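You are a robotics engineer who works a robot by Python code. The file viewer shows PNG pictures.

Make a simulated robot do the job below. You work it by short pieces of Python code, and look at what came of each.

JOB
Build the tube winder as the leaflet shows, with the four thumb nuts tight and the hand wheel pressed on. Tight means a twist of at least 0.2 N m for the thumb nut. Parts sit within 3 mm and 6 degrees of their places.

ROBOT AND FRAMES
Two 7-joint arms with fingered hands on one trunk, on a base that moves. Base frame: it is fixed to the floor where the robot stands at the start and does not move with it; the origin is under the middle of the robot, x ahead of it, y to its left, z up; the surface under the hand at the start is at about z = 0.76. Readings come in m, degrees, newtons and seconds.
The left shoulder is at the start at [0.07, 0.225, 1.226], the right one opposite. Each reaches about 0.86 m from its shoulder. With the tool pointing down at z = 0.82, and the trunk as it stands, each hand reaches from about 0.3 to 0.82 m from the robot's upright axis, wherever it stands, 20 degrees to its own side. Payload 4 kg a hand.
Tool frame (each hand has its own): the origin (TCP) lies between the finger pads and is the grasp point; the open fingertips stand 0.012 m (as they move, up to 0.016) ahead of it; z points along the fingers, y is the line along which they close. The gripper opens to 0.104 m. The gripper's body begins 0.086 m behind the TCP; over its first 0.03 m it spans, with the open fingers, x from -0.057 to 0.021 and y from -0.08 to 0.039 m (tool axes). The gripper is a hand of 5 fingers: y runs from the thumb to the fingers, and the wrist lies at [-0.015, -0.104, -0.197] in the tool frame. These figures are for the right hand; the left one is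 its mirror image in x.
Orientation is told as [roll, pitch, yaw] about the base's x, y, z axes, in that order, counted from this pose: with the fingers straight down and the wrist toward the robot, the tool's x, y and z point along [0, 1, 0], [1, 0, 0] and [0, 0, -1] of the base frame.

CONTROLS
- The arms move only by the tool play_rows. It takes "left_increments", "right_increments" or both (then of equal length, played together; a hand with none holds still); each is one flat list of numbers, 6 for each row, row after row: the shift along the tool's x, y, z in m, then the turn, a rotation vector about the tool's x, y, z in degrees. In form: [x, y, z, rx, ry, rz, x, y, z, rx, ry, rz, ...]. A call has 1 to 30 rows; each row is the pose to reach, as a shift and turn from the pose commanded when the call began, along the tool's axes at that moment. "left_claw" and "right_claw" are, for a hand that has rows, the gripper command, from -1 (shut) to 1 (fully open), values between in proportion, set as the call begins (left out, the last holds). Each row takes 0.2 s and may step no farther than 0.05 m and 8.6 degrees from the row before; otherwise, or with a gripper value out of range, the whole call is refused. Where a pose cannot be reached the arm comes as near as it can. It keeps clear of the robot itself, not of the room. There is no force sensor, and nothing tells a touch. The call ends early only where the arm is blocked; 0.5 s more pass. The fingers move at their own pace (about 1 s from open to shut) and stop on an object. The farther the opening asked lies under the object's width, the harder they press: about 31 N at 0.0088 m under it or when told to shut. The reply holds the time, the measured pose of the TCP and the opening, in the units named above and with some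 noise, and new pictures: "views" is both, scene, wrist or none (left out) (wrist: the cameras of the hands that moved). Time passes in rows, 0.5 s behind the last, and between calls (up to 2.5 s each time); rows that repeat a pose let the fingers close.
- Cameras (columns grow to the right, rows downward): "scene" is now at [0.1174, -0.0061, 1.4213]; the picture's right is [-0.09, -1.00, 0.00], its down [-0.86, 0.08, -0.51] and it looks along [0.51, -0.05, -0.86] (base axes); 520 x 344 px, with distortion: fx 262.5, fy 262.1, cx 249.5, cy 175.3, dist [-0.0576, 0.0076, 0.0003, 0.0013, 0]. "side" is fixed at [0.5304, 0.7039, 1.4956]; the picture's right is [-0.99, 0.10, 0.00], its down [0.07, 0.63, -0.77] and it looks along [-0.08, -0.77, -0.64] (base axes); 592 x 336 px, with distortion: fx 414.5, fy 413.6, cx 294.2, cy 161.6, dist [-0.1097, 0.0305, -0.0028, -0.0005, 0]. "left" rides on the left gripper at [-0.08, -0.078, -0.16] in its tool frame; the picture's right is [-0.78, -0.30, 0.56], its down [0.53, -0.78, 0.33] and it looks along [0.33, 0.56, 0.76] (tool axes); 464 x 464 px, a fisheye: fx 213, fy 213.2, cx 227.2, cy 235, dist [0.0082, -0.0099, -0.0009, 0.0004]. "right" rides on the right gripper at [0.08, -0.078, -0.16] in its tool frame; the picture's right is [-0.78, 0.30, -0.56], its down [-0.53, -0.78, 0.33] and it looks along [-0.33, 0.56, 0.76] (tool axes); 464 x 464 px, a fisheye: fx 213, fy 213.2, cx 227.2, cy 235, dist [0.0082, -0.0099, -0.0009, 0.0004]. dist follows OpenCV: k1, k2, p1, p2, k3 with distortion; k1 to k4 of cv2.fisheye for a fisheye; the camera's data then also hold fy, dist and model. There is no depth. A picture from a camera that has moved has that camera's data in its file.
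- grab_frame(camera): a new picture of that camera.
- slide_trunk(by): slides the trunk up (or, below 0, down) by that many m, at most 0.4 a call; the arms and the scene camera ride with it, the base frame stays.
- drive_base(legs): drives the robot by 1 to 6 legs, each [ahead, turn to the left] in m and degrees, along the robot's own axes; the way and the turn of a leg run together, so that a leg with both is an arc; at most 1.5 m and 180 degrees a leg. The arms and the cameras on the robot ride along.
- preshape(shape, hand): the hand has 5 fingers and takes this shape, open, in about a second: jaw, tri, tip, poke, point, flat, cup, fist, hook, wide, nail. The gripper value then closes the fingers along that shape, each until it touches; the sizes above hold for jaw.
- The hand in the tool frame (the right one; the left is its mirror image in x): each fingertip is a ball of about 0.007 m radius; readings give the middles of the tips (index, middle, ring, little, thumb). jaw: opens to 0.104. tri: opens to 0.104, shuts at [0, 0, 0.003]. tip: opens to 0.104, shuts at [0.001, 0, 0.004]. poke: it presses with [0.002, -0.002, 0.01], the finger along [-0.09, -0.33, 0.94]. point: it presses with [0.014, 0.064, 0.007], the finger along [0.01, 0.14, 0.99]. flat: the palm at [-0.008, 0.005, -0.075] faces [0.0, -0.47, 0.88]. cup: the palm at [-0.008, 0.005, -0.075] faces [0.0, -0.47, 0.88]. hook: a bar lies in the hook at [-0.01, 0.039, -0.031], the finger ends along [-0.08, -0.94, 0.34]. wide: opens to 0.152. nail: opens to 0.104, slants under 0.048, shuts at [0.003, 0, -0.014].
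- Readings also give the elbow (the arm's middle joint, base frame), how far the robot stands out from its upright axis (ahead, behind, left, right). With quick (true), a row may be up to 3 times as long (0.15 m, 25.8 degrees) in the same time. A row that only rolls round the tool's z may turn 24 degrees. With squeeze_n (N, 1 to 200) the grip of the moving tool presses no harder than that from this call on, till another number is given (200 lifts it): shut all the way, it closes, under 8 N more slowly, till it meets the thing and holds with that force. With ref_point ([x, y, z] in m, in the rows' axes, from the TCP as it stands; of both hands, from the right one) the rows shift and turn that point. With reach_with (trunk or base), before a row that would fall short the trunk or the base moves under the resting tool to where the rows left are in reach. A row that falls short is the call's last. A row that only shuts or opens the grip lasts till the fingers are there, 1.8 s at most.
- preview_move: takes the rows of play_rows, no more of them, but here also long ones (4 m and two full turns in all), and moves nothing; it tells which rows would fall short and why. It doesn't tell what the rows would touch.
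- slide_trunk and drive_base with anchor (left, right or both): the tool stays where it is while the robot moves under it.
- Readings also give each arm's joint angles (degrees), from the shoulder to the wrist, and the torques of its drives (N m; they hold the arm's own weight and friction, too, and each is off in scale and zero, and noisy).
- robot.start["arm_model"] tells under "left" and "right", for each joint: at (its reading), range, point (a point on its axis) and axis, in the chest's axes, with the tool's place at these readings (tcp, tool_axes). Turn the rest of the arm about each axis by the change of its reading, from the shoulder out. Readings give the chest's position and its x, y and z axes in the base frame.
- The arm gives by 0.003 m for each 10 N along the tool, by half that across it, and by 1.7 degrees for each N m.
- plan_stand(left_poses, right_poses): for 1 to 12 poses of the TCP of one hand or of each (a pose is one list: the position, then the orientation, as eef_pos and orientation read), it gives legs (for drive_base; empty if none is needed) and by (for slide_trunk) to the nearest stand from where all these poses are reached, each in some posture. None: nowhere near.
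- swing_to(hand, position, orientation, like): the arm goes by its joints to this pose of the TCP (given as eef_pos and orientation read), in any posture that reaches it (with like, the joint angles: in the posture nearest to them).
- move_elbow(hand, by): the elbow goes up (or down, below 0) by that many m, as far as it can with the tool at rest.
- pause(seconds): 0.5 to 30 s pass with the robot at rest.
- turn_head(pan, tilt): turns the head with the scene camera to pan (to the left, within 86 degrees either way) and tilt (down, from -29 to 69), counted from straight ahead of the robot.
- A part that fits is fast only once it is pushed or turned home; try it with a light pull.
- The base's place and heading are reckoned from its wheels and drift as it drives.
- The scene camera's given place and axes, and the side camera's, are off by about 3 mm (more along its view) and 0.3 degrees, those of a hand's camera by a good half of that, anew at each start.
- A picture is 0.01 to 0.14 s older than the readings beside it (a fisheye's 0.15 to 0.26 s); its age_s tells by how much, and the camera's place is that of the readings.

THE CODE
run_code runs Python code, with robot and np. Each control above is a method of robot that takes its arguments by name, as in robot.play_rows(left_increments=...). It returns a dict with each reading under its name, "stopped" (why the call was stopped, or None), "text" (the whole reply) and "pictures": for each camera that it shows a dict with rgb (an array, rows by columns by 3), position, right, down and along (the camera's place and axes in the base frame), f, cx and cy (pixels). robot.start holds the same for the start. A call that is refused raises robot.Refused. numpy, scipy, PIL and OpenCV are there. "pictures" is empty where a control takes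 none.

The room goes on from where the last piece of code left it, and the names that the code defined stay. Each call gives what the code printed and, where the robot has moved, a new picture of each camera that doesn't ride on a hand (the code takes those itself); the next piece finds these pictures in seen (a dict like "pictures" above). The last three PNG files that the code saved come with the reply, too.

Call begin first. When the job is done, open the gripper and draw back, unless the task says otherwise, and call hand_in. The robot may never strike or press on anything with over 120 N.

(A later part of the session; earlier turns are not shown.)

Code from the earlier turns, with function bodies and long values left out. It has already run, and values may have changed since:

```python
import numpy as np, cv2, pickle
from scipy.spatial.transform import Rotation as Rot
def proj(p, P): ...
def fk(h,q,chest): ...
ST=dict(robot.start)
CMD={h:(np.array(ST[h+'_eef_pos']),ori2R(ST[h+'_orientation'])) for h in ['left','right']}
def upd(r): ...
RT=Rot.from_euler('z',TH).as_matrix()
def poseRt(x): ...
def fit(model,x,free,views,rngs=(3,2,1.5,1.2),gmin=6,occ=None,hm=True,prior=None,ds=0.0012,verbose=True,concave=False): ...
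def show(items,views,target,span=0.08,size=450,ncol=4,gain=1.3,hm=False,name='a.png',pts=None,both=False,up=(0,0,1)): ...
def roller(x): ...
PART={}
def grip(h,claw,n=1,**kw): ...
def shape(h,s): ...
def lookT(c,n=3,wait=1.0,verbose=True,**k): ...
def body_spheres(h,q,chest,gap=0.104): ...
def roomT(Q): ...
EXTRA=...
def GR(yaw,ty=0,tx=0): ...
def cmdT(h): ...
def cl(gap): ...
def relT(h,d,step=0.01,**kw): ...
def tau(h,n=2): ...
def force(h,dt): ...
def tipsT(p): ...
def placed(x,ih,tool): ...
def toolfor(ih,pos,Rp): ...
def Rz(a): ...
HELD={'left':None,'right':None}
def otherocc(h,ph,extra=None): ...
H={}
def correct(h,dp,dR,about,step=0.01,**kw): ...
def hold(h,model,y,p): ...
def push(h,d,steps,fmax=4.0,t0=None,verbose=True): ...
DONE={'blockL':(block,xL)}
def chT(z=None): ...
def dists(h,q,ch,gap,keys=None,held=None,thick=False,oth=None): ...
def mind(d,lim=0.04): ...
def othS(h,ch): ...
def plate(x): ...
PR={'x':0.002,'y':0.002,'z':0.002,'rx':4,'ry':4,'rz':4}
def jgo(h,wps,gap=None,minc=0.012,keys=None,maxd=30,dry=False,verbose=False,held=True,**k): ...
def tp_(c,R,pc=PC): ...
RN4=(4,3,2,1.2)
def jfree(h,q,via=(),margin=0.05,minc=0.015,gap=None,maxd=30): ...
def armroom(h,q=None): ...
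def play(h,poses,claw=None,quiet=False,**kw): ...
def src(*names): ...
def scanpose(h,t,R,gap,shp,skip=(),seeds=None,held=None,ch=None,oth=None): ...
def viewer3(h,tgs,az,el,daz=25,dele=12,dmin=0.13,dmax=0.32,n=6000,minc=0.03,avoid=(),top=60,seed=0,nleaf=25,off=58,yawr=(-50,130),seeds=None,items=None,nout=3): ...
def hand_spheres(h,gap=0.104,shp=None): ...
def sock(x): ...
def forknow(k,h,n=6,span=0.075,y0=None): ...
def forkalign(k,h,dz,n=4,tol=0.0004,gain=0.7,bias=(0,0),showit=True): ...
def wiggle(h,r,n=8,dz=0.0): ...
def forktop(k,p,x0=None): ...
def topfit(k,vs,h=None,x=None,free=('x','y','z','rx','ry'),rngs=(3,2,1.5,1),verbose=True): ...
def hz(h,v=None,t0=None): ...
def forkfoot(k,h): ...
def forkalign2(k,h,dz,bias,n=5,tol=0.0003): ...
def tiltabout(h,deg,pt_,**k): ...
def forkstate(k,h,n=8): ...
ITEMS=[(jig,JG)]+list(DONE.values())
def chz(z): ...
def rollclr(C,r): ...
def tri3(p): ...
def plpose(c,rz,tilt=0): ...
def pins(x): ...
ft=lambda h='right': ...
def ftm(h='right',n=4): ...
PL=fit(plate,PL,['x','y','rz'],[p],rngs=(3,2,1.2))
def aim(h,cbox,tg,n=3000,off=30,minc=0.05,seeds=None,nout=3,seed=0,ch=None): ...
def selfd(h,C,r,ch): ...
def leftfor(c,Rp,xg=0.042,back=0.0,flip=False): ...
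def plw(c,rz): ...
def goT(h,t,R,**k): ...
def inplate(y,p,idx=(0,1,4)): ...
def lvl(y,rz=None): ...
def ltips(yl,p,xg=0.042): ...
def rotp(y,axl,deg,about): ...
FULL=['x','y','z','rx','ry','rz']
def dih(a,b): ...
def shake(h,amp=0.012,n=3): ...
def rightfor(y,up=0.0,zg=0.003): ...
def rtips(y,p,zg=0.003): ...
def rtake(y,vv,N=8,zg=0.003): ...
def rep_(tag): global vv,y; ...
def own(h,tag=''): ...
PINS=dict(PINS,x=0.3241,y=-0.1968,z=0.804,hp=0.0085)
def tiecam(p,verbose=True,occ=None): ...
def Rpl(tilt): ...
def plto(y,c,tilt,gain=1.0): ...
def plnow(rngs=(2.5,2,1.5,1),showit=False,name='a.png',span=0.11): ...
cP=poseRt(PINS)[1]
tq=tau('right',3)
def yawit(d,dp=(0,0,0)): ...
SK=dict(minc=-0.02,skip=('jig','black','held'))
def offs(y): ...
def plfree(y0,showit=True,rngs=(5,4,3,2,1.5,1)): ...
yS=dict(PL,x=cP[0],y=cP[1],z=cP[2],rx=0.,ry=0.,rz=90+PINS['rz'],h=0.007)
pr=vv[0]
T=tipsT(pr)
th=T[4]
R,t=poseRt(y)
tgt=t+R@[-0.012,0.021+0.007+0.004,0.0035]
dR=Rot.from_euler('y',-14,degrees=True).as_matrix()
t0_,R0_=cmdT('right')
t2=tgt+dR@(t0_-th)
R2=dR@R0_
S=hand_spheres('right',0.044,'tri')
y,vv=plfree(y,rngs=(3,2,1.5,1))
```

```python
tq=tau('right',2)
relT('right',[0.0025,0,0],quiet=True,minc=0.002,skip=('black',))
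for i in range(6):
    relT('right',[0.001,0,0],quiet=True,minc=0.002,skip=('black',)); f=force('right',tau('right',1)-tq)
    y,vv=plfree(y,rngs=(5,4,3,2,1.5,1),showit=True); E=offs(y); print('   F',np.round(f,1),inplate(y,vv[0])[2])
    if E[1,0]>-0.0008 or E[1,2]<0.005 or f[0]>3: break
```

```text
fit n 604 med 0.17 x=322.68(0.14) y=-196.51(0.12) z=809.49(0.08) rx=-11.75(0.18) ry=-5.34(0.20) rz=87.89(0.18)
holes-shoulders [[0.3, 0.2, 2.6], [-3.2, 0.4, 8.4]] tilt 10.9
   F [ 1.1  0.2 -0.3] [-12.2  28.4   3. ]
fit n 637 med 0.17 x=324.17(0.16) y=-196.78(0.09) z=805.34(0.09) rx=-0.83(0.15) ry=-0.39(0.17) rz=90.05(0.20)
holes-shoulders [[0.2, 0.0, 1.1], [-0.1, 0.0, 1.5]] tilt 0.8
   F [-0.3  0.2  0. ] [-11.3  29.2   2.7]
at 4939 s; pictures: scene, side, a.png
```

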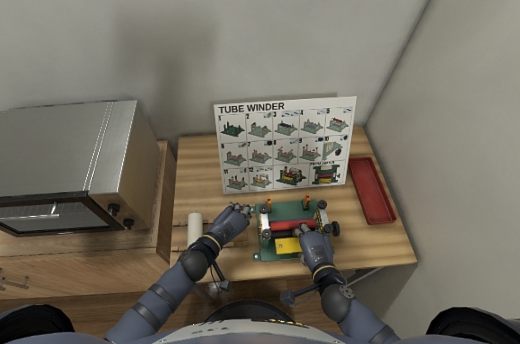

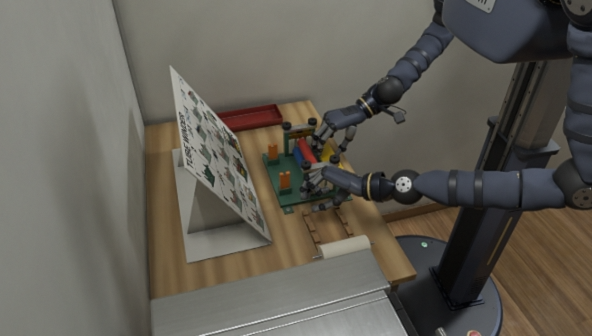

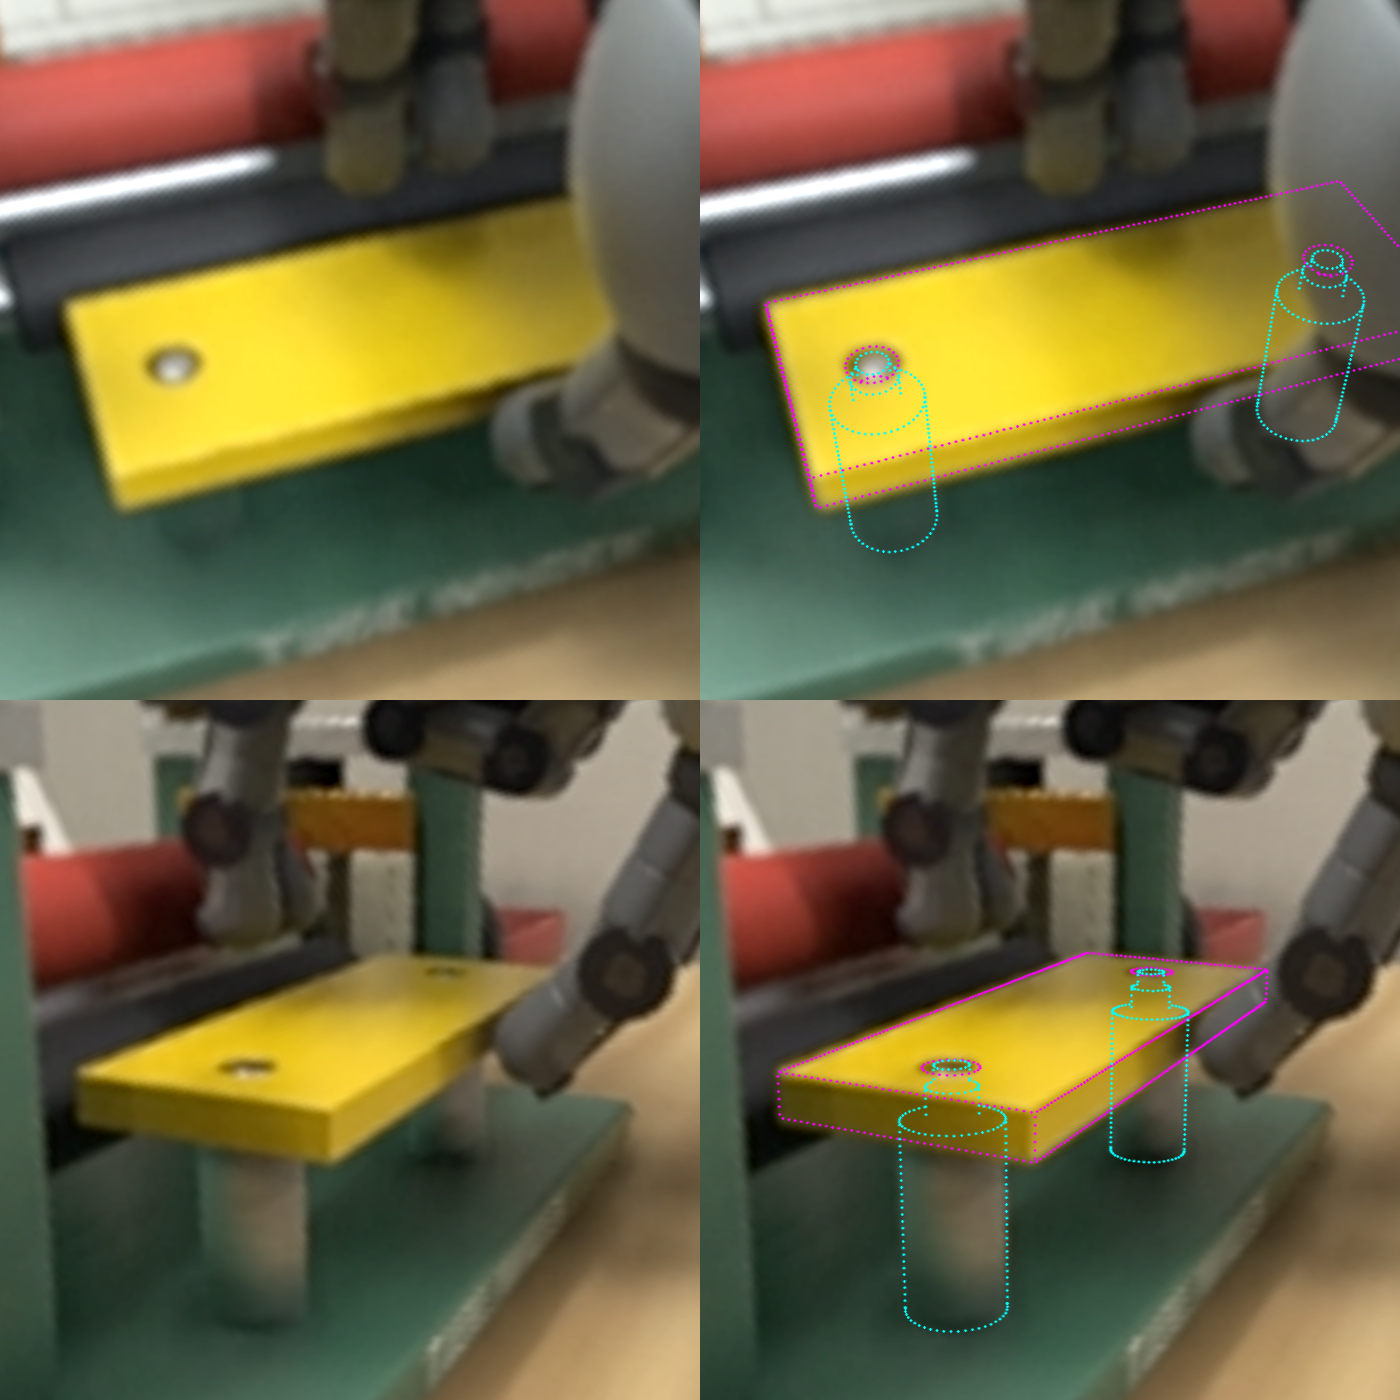

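```python
relT('right',[-0.004,0,0.004],quiet=True,minc=0.002,skip=('black',)); relT('right',[-0.004,0,0.05],quiet=True,minc=0.002,skip=('black',))
yP0,vv=plfree(y,rngs=(2,1.5,1),showit=False)
shape('right','poke'); print(ft(),np.round(np.array(ST['right_fingertips'])*1000,1).tolist())
PK=np.array([0.002,-0.002,0.003])
best={}
for nm,v in (('L',-0.166),('R',-0.228)):
    out=[]
    for yw in (0,20,40,-20):
        for tx in (0,-10,10):
            for ty in (0,-15,-30):
                R=GR(yw,ty,tx); t=np.array([0.324,v,0.8185])-R@PK
                S=hand_spheres('right',0,'poke'); C=S[:,:3]@R.T+t; rm=roomT(C); oth=othS('right',chT())
                c=min((rm['jig']-S[:,3])[C[:,2]>0.828].min(),min(rollclr(C,S[:,3]))/1000,(np.linalg.norm(C[:,None]-oth[0][None],axis=2)-S[:,3,None]-oth[1][None]).min())
                out.append((round(c-0.0001*(abs(ty)+abs(tx)),4),yw,ty,tx,round(c*1000)))
    out.sort(reverse=True); print(nm,out[:5]); best[nm]=out[0]
```

```text
fit n 809 med 0.15 x=324.16(0.12) y=-196.58(0.10) z=805.39(0.08) rx=-0.78(0.14) ry=-0.38(0.16) rz=90.15(0.15)
holes-shoulders [[0.1, 0.2, 1.2], [-0.0, 0.2, 1.6]] tilt 0.7
[[2.2, 0.4, 2.7], [-9.5, -2.8, -41.8], [14.4, 0.6, -35.3]] [[2.2, 0.4, 2.7], [-9.5, -2.8, -41.8], [-24.8, -7.5, -48.7], [-38.0, -8.4, -56.2], [14.4, 0.6, -35.3]]
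L [(np.float64(0.0171), -20, 0, -10, 18), (np.float64(0.016), 0, 0, -10, 17), (np.float64(0.0145), 20, 0, -10, 16), (np.float64(0.0132), -20, 0, 0, 13), (np.float64(0.0129), -20, -15, -10, 15)]
R [(np.float64(0.0144), 40, -30, 0, 17), (np.float64(0.0134), 40, -30, -10, 17), (np.float64(0.0133), 20, -30, -10, 17), (np.float64(0.0104), 0, -30, -10, 14), (np.float64(0.0098), 20, -30, 0, 13)]
at 4944 s; pictures: scene, side
```

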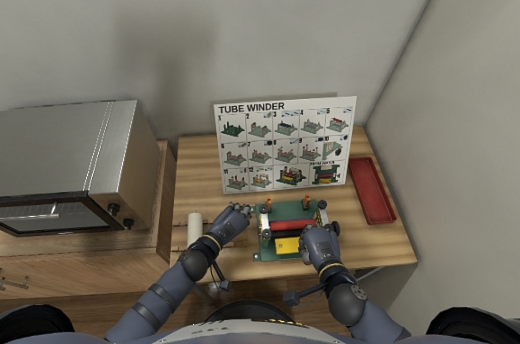

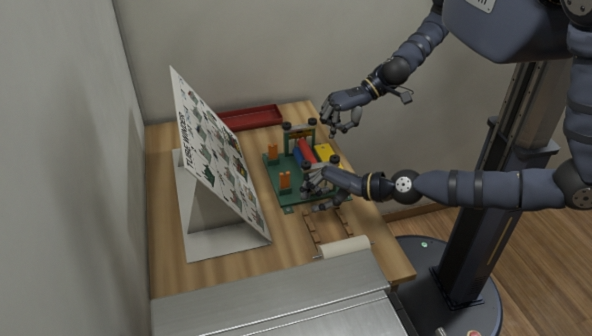

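```python
PK=np.array([0.0022,0.0004,0.0027])
def presson(v,R,fmax=14):
    global y,vv
    c=np.array([0.3241,v,0.8124+0.007])
    jgo('right',[tp_(c+[-0.004,0,0.035],R,PK),tp_(c+[0,0,0.008],R,PK)],gap=0.0,step=0.02,astep=8,minc=0.003,maxd=20)
    p=lookT('right',verbose=False); T=tipsT(p)[0]; print('tip',np.round(T*1000,1))
    relT('right',c+[0,0,0.003]-T,quiet=True,**SK); tq=tau('right',2)
    ok,tot=push('right',[0,0,-1],[0.002]+[0.001]*12,fmax=fmax,t0=tq)
    y,vv=plfree(y,rngs=(2.5,2,1.5,1),showit=True)
    relT('right',[0,0,tot+0.004],step=0.004,quiet=True,**SK); relT('right',[-0.004,0,0.03],step=0.01,quiet=True,**SK)
presson(-0.167,GR(0,0,-10))
y,vv2=plfree(y,rngs=(2,1.5,1),showit=False)
```

```text
path clearance mm {'jig': (12, 4), 'black': (19, 4)}
  end q [-19.  22. -38. 114. -31. -51.  52.] elbow [-0.057 -0.372  1.053] ik 0.0
right at [ 0.323 -0.169  0.83 ] [  0. -10.   0.] q [-19.6, 21.6, -37.7, 113.8, -31.1, -50.7, 51.5] chest 1.3512 {'jig': 13, 'black': 19}
tip [ 324.3 -167.9  828.1]
  2.0 mm F [ 0.3  0.  -0.8] lag [-1.5 -0.2  0.5] gap 0.0002
  3.0 mm F [ 0.6  0.2 -0.9] lag [ 0.6 -0.1  0.3] gap 0.0002
  4.0 mm F [-0.1 -0.2 -2. ] lag [-0.3  0.8  2. ] gap 0.0002
  5.0 mm F [-0.1  0.1 -3.6] lag [-0.5  0.9  3. ] gap 0.0002
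  6.0 mm F [ 1.3  0.6 -7.2] lag [-0.4  1.   3.9] gap 0.0002
  7.0 mm F [ 0.8  1.1 -8.4] lag [-0.2  1.   4.9] gap 0.0002
  8.0 mm F [ 0.1  0.  -8.9] lag [0.  0.9 5.8] gap 0.0002
  9.0 mm F [  0.6  -0.1 -11.1] lag [0.2 0.9 6.8] gap 0.0002
  10.0 mm F [  1.6   0.4 -13.7] lag [0.3 0.  8.1] gap 0.0002
  11.0 mm F [  3.    0.8 -16.6] lag [0.3 0.1 9. ] gap 0.0002
fit n 542 med 0.26 x=324.72(0.18) y=-196.74(0.15) z=805.70(0.11) rx=-0.52(0.25) ry=0.09(0.23) rz=90.28(0.19)
holes-shoulders [[0.6, 0.1, 1.4], [0.7, 0.1, 2.0]] tilt 0.3
fit n 677 med 0.24 x=324.53(0.15) y=-196.20(0.16) z=805.62(0.09) rx=-0.59(0.16) ry=-0.13(0.18) rz=90.06(0.18)
holes-shoulders [[0.6, 0.6, 1.4], [0.3, 0.6, 1.8]] tilt 0.5
at 4961 s; pictures: scene, side, a.png
```

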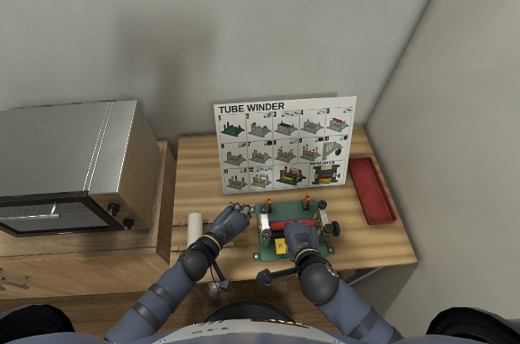

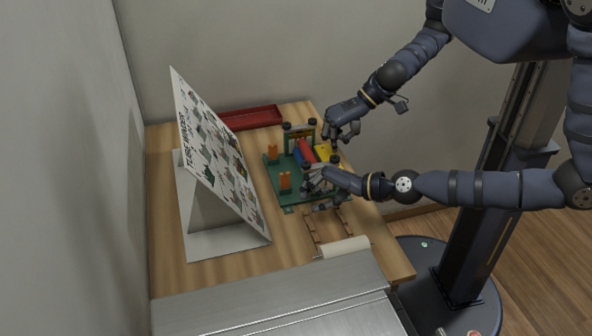

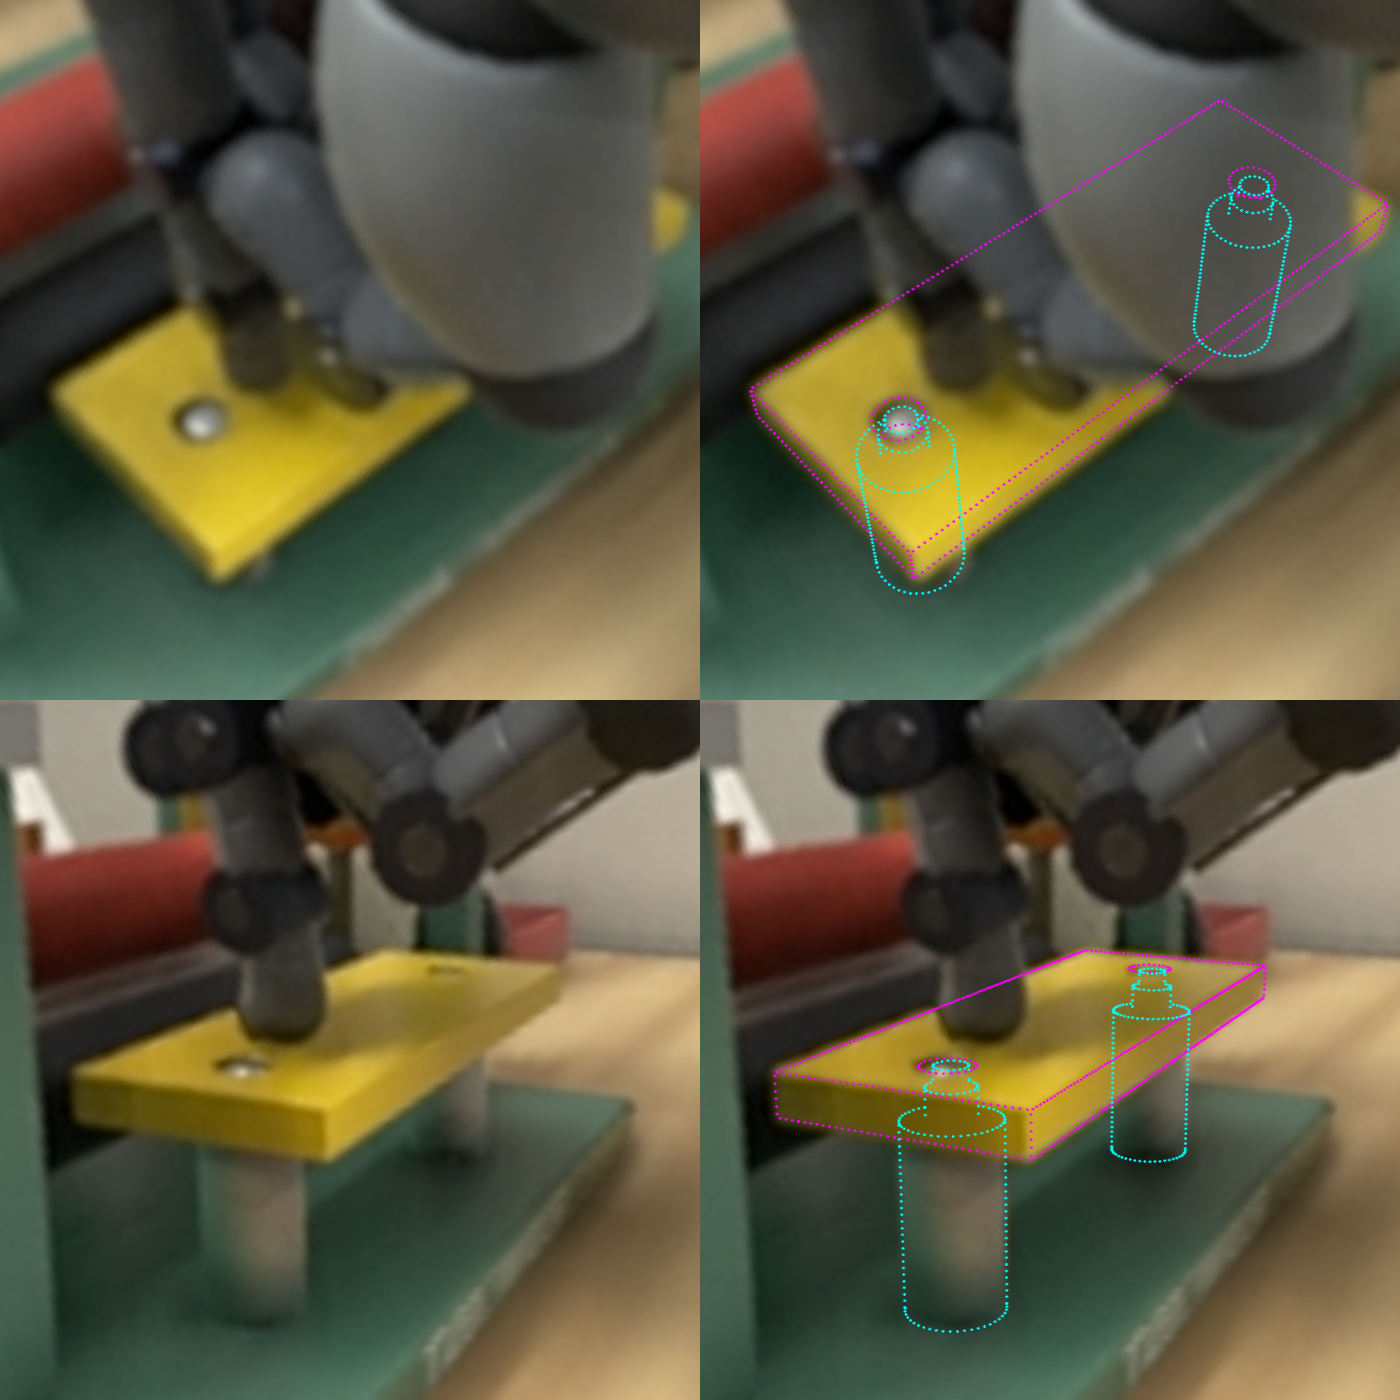

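```python
PLD=dict(yS,z=0.8045,h=0.008); DONE['plate']=(plate,PLD); ITEMS.append((plate,PLD))
EXTRA['plate']=[([0.302,-0.254,0.80],[0.346,-0.140,0.813])]
jgo('right',[((0.33,-0.18,0.90),None),((0.40,-0.22,0.95),GR(10,0,-5))],gap=0.0,minc=0.01)
shape('right','tri'); grip('right',cl(0.058),1,quiet=True)
xr=PART['paper'][1]; cR=np.array([xr['x'],xr['y'],xr['z']])
b=scanpose('right',*tp_(cR,GR(90,0,0)),0.058,'tri',seeds=[[38,1,-81,65,63,-44,-41]],skip=('rolls',)); print(b)
bh=scanpose('right',*tp_(cR+[0,0,0.08],GR(90,0,0)),0.058,'tri',seeds=[b[1]]); print(bh)
Cb,rb=body_spheres('right',bh[1],chT(),0.058); Cb2,rb2=body_spheres('right',b[1],chT(),0.058); o=(np.vstack([Cb,Cb2]),np.r_[rb,rb2])
for c,R in (([0.28,0.36,1.10],GR(0,0,-20)),([0.22,0.36,0.95],GR(0,0,-20)),([0.40,0.30,1.12],GR(-20,0,-20))):
    print(c,scanpose('left',np.array(c),R,0.02,'tri',seeds=[[-10,30,-10,130,10,-70,0],[-30,30,0,120,0,-50,0]],oth=o))
```

```text
path clearance mm {'jig': (31, 0), 'black': (36, 0), 'plate': (34, 0)}
  end q [  0.  34. -31. 126.   9. -69.  31.] elbow [ 0.043 -0.441  1.071] ik 0.0
right at [ 0.4  -0.22  0.95] [-0. -5. 10.] q [0.3, 33.6, -30.9, 126.5, 9.4, -68.9, 30.2] chest 1.3512 {}
(np.float64(0.03650437208352092), array([ 38.5935,  -0.7058, -80.3824,  61.3364,  65.4039, -43.8966, -43.9642]), {'table': 27, 'self': 44}, 22)
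(np.float64(0.06174048113449084), array([ 43.7939,   3.7821, -79.5469,  77.3182,  61.7428, -52.1715, -30.7628]), {}, 27)
[0.28, 0.36, 1.1] None
[0.22, 0.36, 0.95] (np.float64(0.03292381666195428), array([-59.6697,  -1.9858,  44.7924, 127.8109,  84.303 , -36.2045, -58.9799]), {'self': 30}, 6)
[0.4, 0.3, 1.12] (np.float64(0.10695676859638203), array([-47.0078,  48.1477,  47.1252, 138.0381,  67.3698, -47.7639,  -1.8797]), {}, 6)
at 4966 s; pictures: scene, side
```

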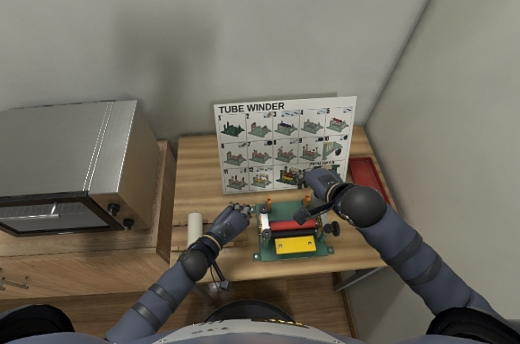

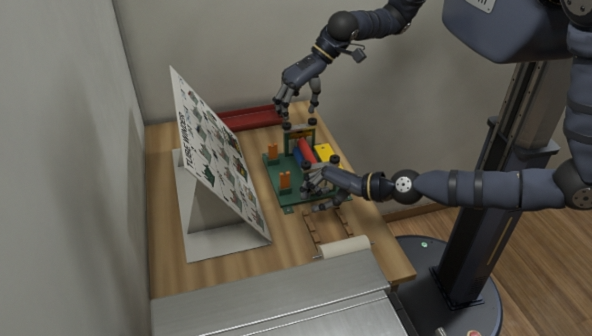

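```python
c_=[]
for q in ([-35,20,0,100,20,-60,0],[-40,25,10,95,0,-50,0],[-40,30,20,110,0,-60,0],[25,35,0,120,0,-70,0],[30,30,10,115,0,-70,0],[-45,20,0,90,0,-50,0]):
    q=np.array(q,float); d=dists('left',q,chT(),0.02,oth=o); c=min(v.min() for v in d.values()); print(q,np.round(fk('left',q,chT())[0],2),mind(d,0.09)); c_.append((c,q))
qLpark=max(c_,key=lambda a:a[0])[1]
jfree('left',qLpark)
jfree('right',bh[1])
p=lookT('right'); xr=fit(roller,xr,['x','y','rz'],[p],rngs=RN4)
show([(roller,xr)],[p],cR,0.2,600,2,gain=1.4,both=True,pts=list(tri3(p)[0]))
```

```text
[-35.  20.   0. 100.  20. -60.   0.] [0.18 0.25 0.71] {'table': 51, 'cab': 71}
[-40.  25.  10.  95.   0. -50.   0.] [0.18 0.45 0.73] {'cab': 80}
[-40.  30.  20. 110.   0. -60.   0.] [0.26 0.5  0.85] {'oven': 39, 'cab': 89}
[ 25.  35.   0. 120.   0. -70.   0.] [0.63 0.33 1.26] {}
[ 30.  30.  10. 115.   0. -70.   0.] [0.63 0.39 1.3 ] {}
[-45.  20.   0.  90.   0. -50.   0.] [0.04 0.36 0.67] {}
path clearance mm {'jig': (22, 0), 'rolls': (34, 0)}
  dt 2.0 chest 1.3523 elbow mm 181 err [0.  1.4 0.4] {}
  dt 0.9 chest 1.3496 elbow mm 192 err [-0.1  0.5  1.1] {}
left at [0.625 0.33  1.263] [ 39.6 -35.4 -14.1] q [44.5, 69.0, -39.6, 120.1, 5.5, -68.1, 40.1] chest 1.3496 {}
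path clearance mm {}
right at [0.393 0.091 0.877] [-0.  0. 90.] q [42.9, 3.6, -78.3, 77.0, 61.2, -53.1, -31.6] chest 1.3512 {}
loc right 20 med 0.039 d [-0.18 -0.65 -1.04] [-0.1   0.07 -0.02] tool-cmd(T) mm [-0.24 -0.81 -1.02] [-0.22  0.25 -0.02]
fit n 291 med 0.12 x=392.23(0.17) y=91.97(0.10) rz=0.24(0.16)
at 4975 s; pictures: scene, side, a.png
```

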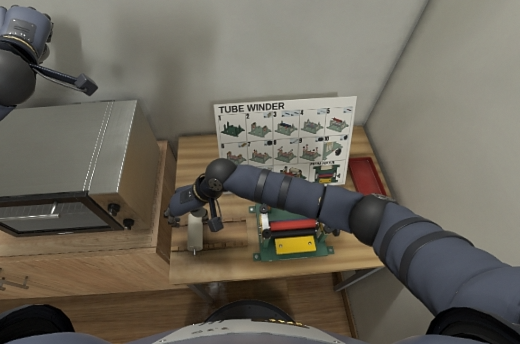

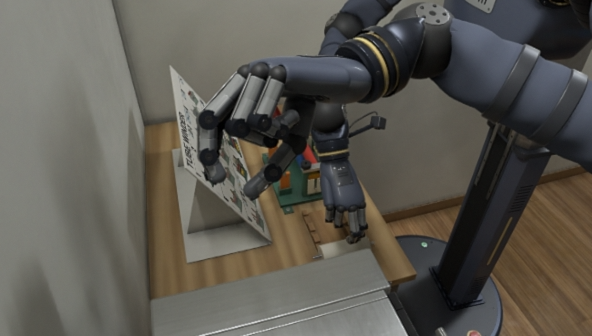

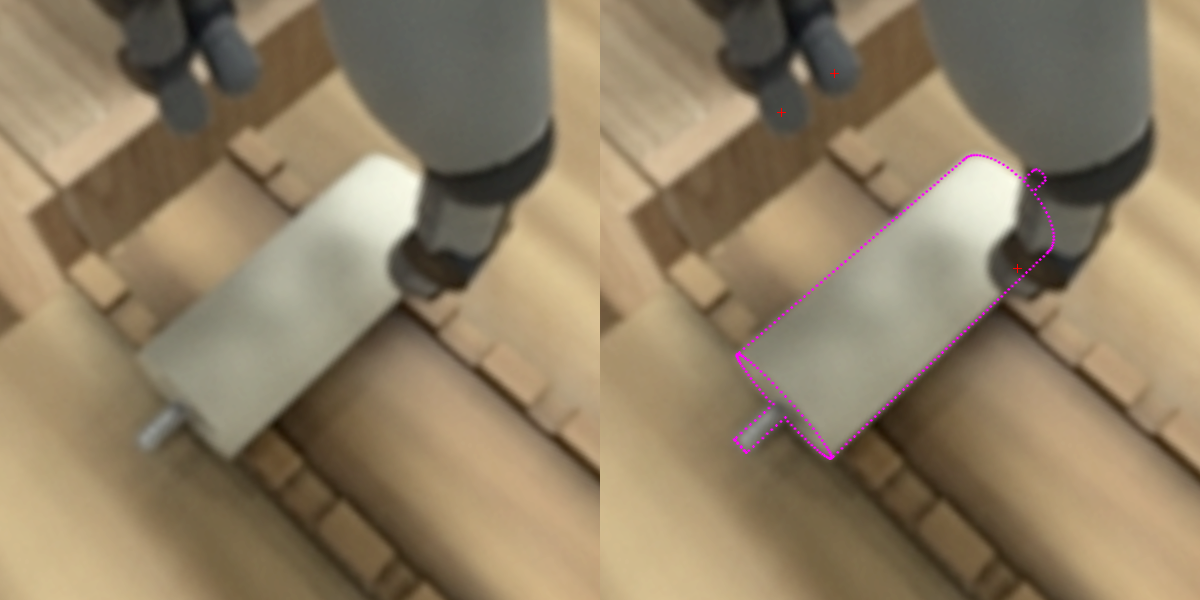

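```python
cR=np.array([xr['x'],xr['y'],xr['z']])
jgo('right',[tp_(cR+[0,0,0.035],GR(90+xr['rz'],0,0))],gap=0.058,minc=0.004)
p=lookT('right'); xr=fit(roller,xr,['x','y','rz'],[p],rngs=RN4); tp,m,n=tri3(p); print(np.round(tp*1000,1),np.round(m*1000,1))
relT('right',np.array([xr['x'],xr['y'],xr['z']-0.0015])-m,step=0.006,minc=-0.001,skip=('rolls',),quiet=True)
p=lookT('right'); xr=fit(roller,xr,['x','y','rz'],[p],rngs=RN4); tp,m,n=tri3(p); print(np.round(tp*1000,1),np.round(m*1000,1),armroom('right'))
show([(roller,xr)],[p],cR,0.16,600,2,gain=1.4,both=True,pts=list(tp))
```

```text
path clearance mm {'rolls': (10, 2)}
  end q [ 40.   2. -79.  69.  63. -48. -38.] elbow [ 0.256 -0.274  1.102] ik 0.0
right at [0.392 0.092 0.834] [-0.   0.  90.2] q [40.1, 1.6, -78.9, 69.2, 62.4, -48.6, -37.9] chest 1.3519 {'rolls': 11}
loc right 10 med 0.037 d [-0.85 -1.75 -0.74] [-0.1   0.08 -0.1 ] tool-cmd(T) mm [-0.12 -0.91 -1.23] [-0.17  0.2  -0.31]
fit n 251 med 0.23 x=392.60(0.16) y=92.17(0.17) rz=0.44(0.27)
[[383.  126.8 828. ]
 [401.4 126.7 827.3]
 [391.7  53.8 829.5]] [392.   90.3 828.6]
loc right 5 med 0.018 d [ 0.22 -0.51 -0.22] [-0.02  0.   -0.03] tool-cmd(T) mm [-1.46 -1.48 -1.09] [-0.3   0.18 -0.24]
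fit n 241 med 0.19 x=391.86(0.11) y=92.10(0.15) rz=0.32(0.23)
[[382.3 128.  793. ]
 [400.7 128.  792.3]
 [391.1  55.1 794.6]] [391.3  91.6 793.6] 0.11678057418476172
at 4979 s; pictures: scene, side, a.png
```

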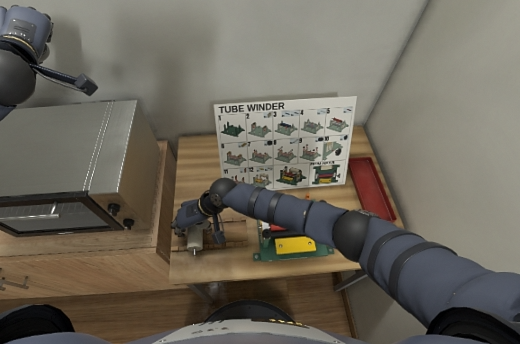

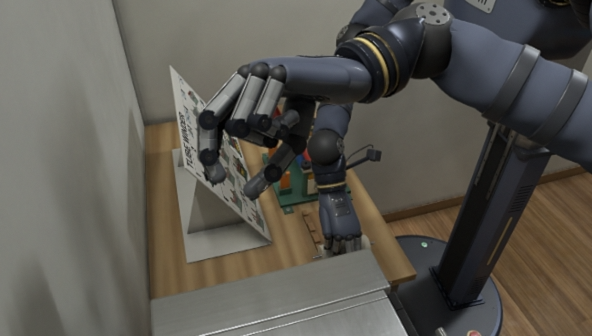

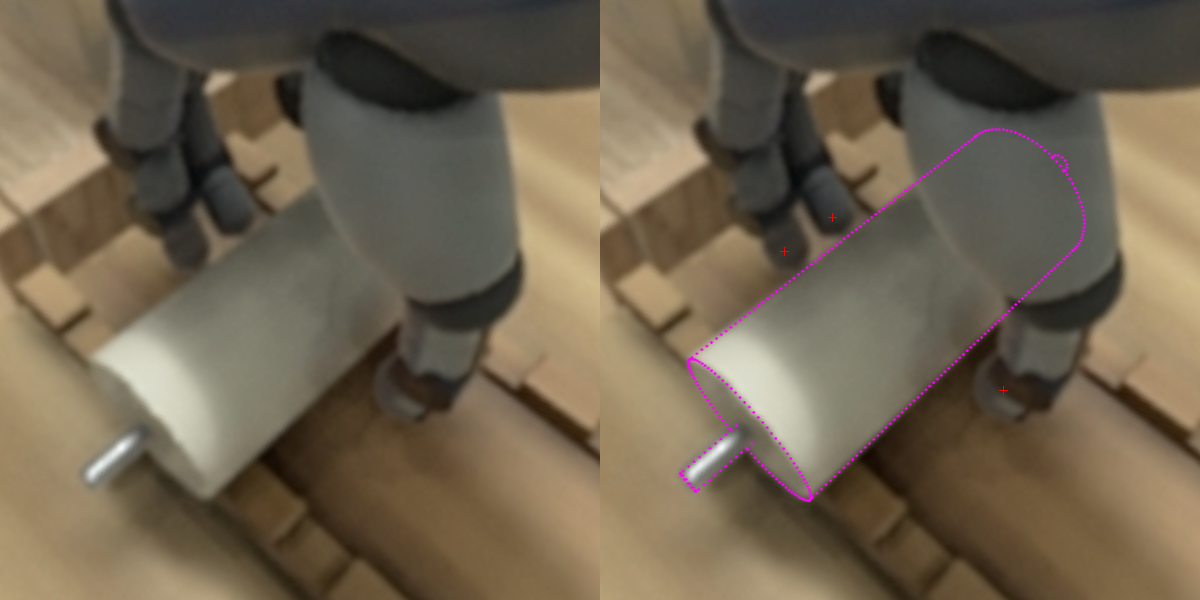

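```python
relT('right',[0,0.0004,-0.0012],minc=-0.001,skip=('rolls',),quiet=True)
grip('right',-1,2,squeeze_n=6,quiet=True); grip('right',-1,2,squeeze_n=10,quiet=True); print(ST['right_finger_gap'],ft())
p=lookT('right'); y=fit(roller,xr,['x','y','rz'],[p],rngs=RN4,prior=PR); hold('right',roller,y,p)
relT('right',[0,0,0.02],step=0.005,minc=-0.03,skip=('rolls','held'),quiet=True)
def ownr(tag=''):
    model,x,ih=H['right']; p=lookT('right',verbose=False); y=placed(x,ih,p['true'])
    y=fit(model,y,FULL,[p],rngs=(2.5,2,1.5,1),prior={'x':0.002,'y':0.002,'z':0.002,'rx':1,'ry':1,'rz':1},verbose=False); R,t=poseRt(y)
    hold('right',model,y,p); print(tag,'px',np.round(proj(p,np.array([[-0.07,0,0],[0.0,0,0]])@R.T+t),1).tolist(),'ih',np.round(H['right'][2][0]*1000,1),'axis',np.round(H['right'][2][1][:,0],3),'gap',ST['right_finger_gap'])
    return y,p
ownr('lift'); upd(robot.pause(seconds=10)); ownr('wait'); shake('right',0.008); y,p=ownr('shake')
show([(roller,y)],[p],poseRt(y)[1],0.16,600,2,gain=1.4,both=True,pts=list(tri3(p)[0]))
```

```text
0.0369 [[9.1, 25.9, 3.0], [-7.9, 26.7, 3.9], [-0.7, -27.8, 2.7]]
loc right 5 med 0.022 d [-0.67 -1.44 -0.98] [-0.06  0.08 -0.08] tool-cmd(T) mm [-0.83 -1.61 -1.35] [-0.23  0.18 -0.24]
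fit n 231 med 0.21 x=391.96(0.10) y=91.25(0.17) rz=0.72(0.24)
lift px [[154.5, 234.5], [220.4, 275.1]] ih [ 0.  -1.9  0.3] axis [-1.     0.008  0.011] gap 0.0375
wait px [[154.3, 235.0], [220.6, 275.0]] ih [-0.1 -1.7  0.2] axis [-1.     0.007 -0.014] gap 0.0377
shake px [[155.0, 234.4], [220.8, 274.9]] ih [-0.2 -1.5  0.2] axis [-1.     0.006  0.006] gap 0.0367
at 5003 s; pictures: scene, side, a.png
```

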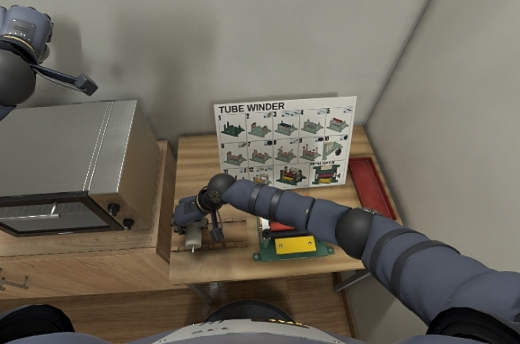

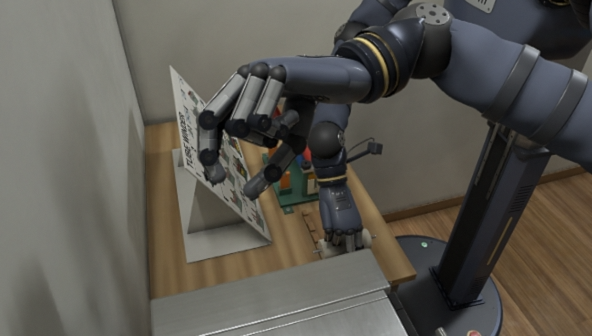

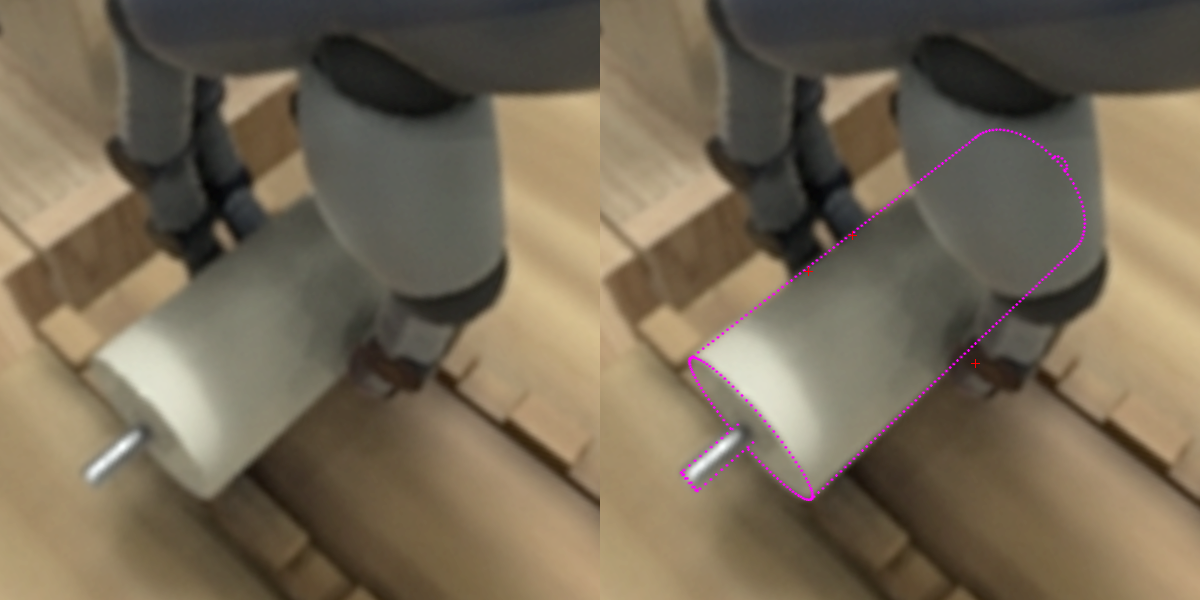

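```python
EXTRA['rolls']=EXTRA['rolls'][2:]
def rlpose(c,rz): return toolfor(H['right'][2],np.array(c,float),Rz(rz))
cF=np.array([0.45985,-0.1963,0.8303])
wps=[rlpose([0.40,0.08,0.85],0),rlpose([0.44,0.03,0.88],-40),rlpose([0.46,-0.03,0.915],-75),rlpose([0.462,-0.12,0.92],-90),rlpose([0.462,-0.1963,0.915],-90),rlpose([0.461,-0.1963,0.875],-90)]
jgo('right',wps,gap=0.044,step=0.02,astep=8,minc=0.008,maxd=15)
y,p=ownr('hover'); assert ST['right_finger_gap']>0.03
print(DONE['forkL'][1]); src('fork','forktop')
pf=rlpose(cF,-90); ph=rlpose(cF+[0,0,0.045],-90)
tg=[[0.46,-0.128,0.842],[0.46,-0.128,0.828]]
qsV=viewer3('left',tg,85,12,daz=14,dele=10,dmin=0.10,dmax=0.24,avoid=[ph,pf],nleaf=15,off=52,n=20000,minc=0.025,seeds=[[30,30,-50,110,30,-50,30],[20,20,-40,90,-30,20,0],[45,0,-90,90,20,-50,40]],nout=4)
```

```text
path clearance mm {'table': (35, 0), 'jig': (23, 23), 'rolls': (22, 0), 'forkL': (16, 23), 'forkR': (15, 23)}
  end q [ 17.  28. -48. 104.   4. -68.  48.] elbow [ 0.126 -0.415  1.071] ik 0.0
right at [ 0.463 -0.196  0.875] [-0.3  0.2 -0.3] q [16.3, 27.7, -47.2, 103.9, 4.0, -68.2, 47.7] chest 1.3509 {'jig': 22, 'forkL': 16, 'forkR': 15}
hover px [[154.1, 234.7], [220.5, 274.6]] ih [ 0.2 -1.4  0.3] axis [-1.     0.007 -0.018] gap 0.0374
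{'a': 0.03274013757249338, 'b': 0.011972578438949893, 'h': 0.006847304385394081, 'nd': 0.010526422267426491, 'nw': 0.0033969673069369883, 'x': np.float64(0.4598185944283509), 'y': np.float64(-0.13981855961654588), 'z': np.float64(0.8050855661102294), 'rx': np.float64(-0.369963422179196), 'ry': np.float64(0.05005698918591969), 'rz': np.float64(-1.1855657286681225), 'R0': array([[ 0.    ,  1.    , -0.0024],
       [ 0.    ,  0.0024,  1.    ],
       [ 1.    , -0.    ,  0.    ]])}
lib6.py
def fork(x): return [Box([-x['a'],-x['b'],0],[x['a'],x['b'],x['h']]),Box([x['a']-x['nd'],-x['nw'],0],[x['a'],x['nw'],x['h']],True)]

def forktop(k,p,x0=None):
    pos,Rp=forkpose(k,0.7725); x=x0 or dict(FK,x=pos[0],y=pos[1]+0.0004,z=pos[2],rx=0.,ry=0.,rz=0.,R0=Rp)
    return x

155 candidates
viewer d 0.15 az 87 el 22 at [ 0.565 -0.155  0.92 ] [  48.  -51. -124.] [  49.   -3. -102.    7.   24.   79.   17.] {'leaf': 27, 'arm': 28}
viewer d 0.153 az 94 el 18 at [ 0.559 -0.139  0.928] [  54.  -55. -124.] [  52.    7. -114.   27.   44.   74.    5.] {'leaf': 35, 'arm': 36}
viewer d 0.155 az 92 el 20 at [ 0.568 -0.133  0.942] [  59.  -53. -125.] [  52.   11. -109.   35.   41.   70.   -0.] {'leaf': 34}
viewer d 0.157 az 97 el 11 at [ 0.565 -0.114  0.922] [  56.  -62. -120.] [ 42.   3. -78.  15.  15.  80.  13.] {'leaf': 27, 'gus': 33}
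at 5014 s; pictures: scene, side
```

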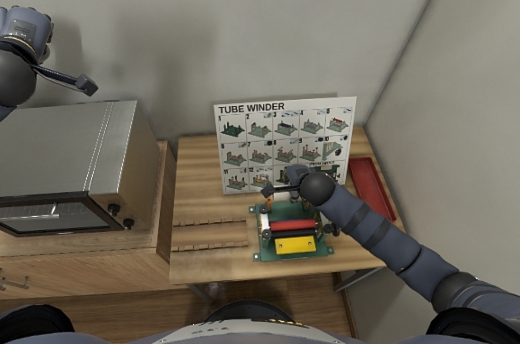

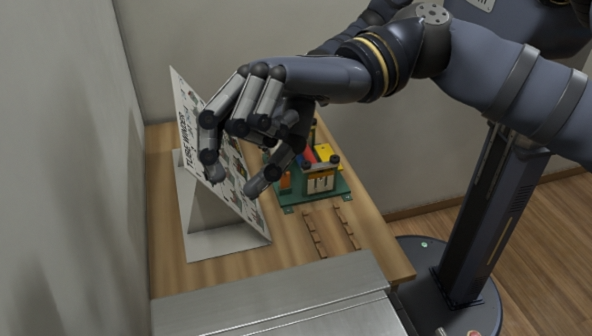

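```python
jfree('left',qsV[2],margin=0.06)
pl=lookT('left'); pr=lookT('right')
y=placed(H['right'][1],H['right'][2],pr['true'])
y=fit(roller,y,['x','y','z','rx','rz'],[pr,pl],rngs=(3,2,1.5,1),occ=otherocc('right',pr)); hold('right',roller,y,pr)
show([(roller,y),DONE['forkL'],DONE['forkR']],[pr,pl],[0.46,-0.16,0.85],0.15,700,2,gain=1.3,both=True)
```

```text
path clearance mm {'leaf': (34, 27)}
left at [ 0.568 -0.133  0.942] [  58.7  -52.5 -125.3] q [50.4, 11.1, -101.8, 34.2, 33.1, 68.9, 1.7] chest 1.351 {}
loc left 51 med 0.069 d [ 0.5   0.98 -0.02] [-0.01  0.06  0.06] tool-cmd(T) mm [ 0.83 -1.    0.21] [-0.01  0.22 -0.02]
loc right 83 med 0.052 d [-0.36 -0.66 -0.68] [-0.06 -0.01 -0.07] tool-cmd(T) mm [ 0.3  -0.91 -0.13] [-0.22  0.09 -0.26]
fit n 566 med 0.14 x=461.56(0.12) y=-196.96(0.10) z=874.87(0.08) rx=0.03(0.12) rz=-0.53(0.16)
at 5023 s; pictures: scene, side, a.png
```

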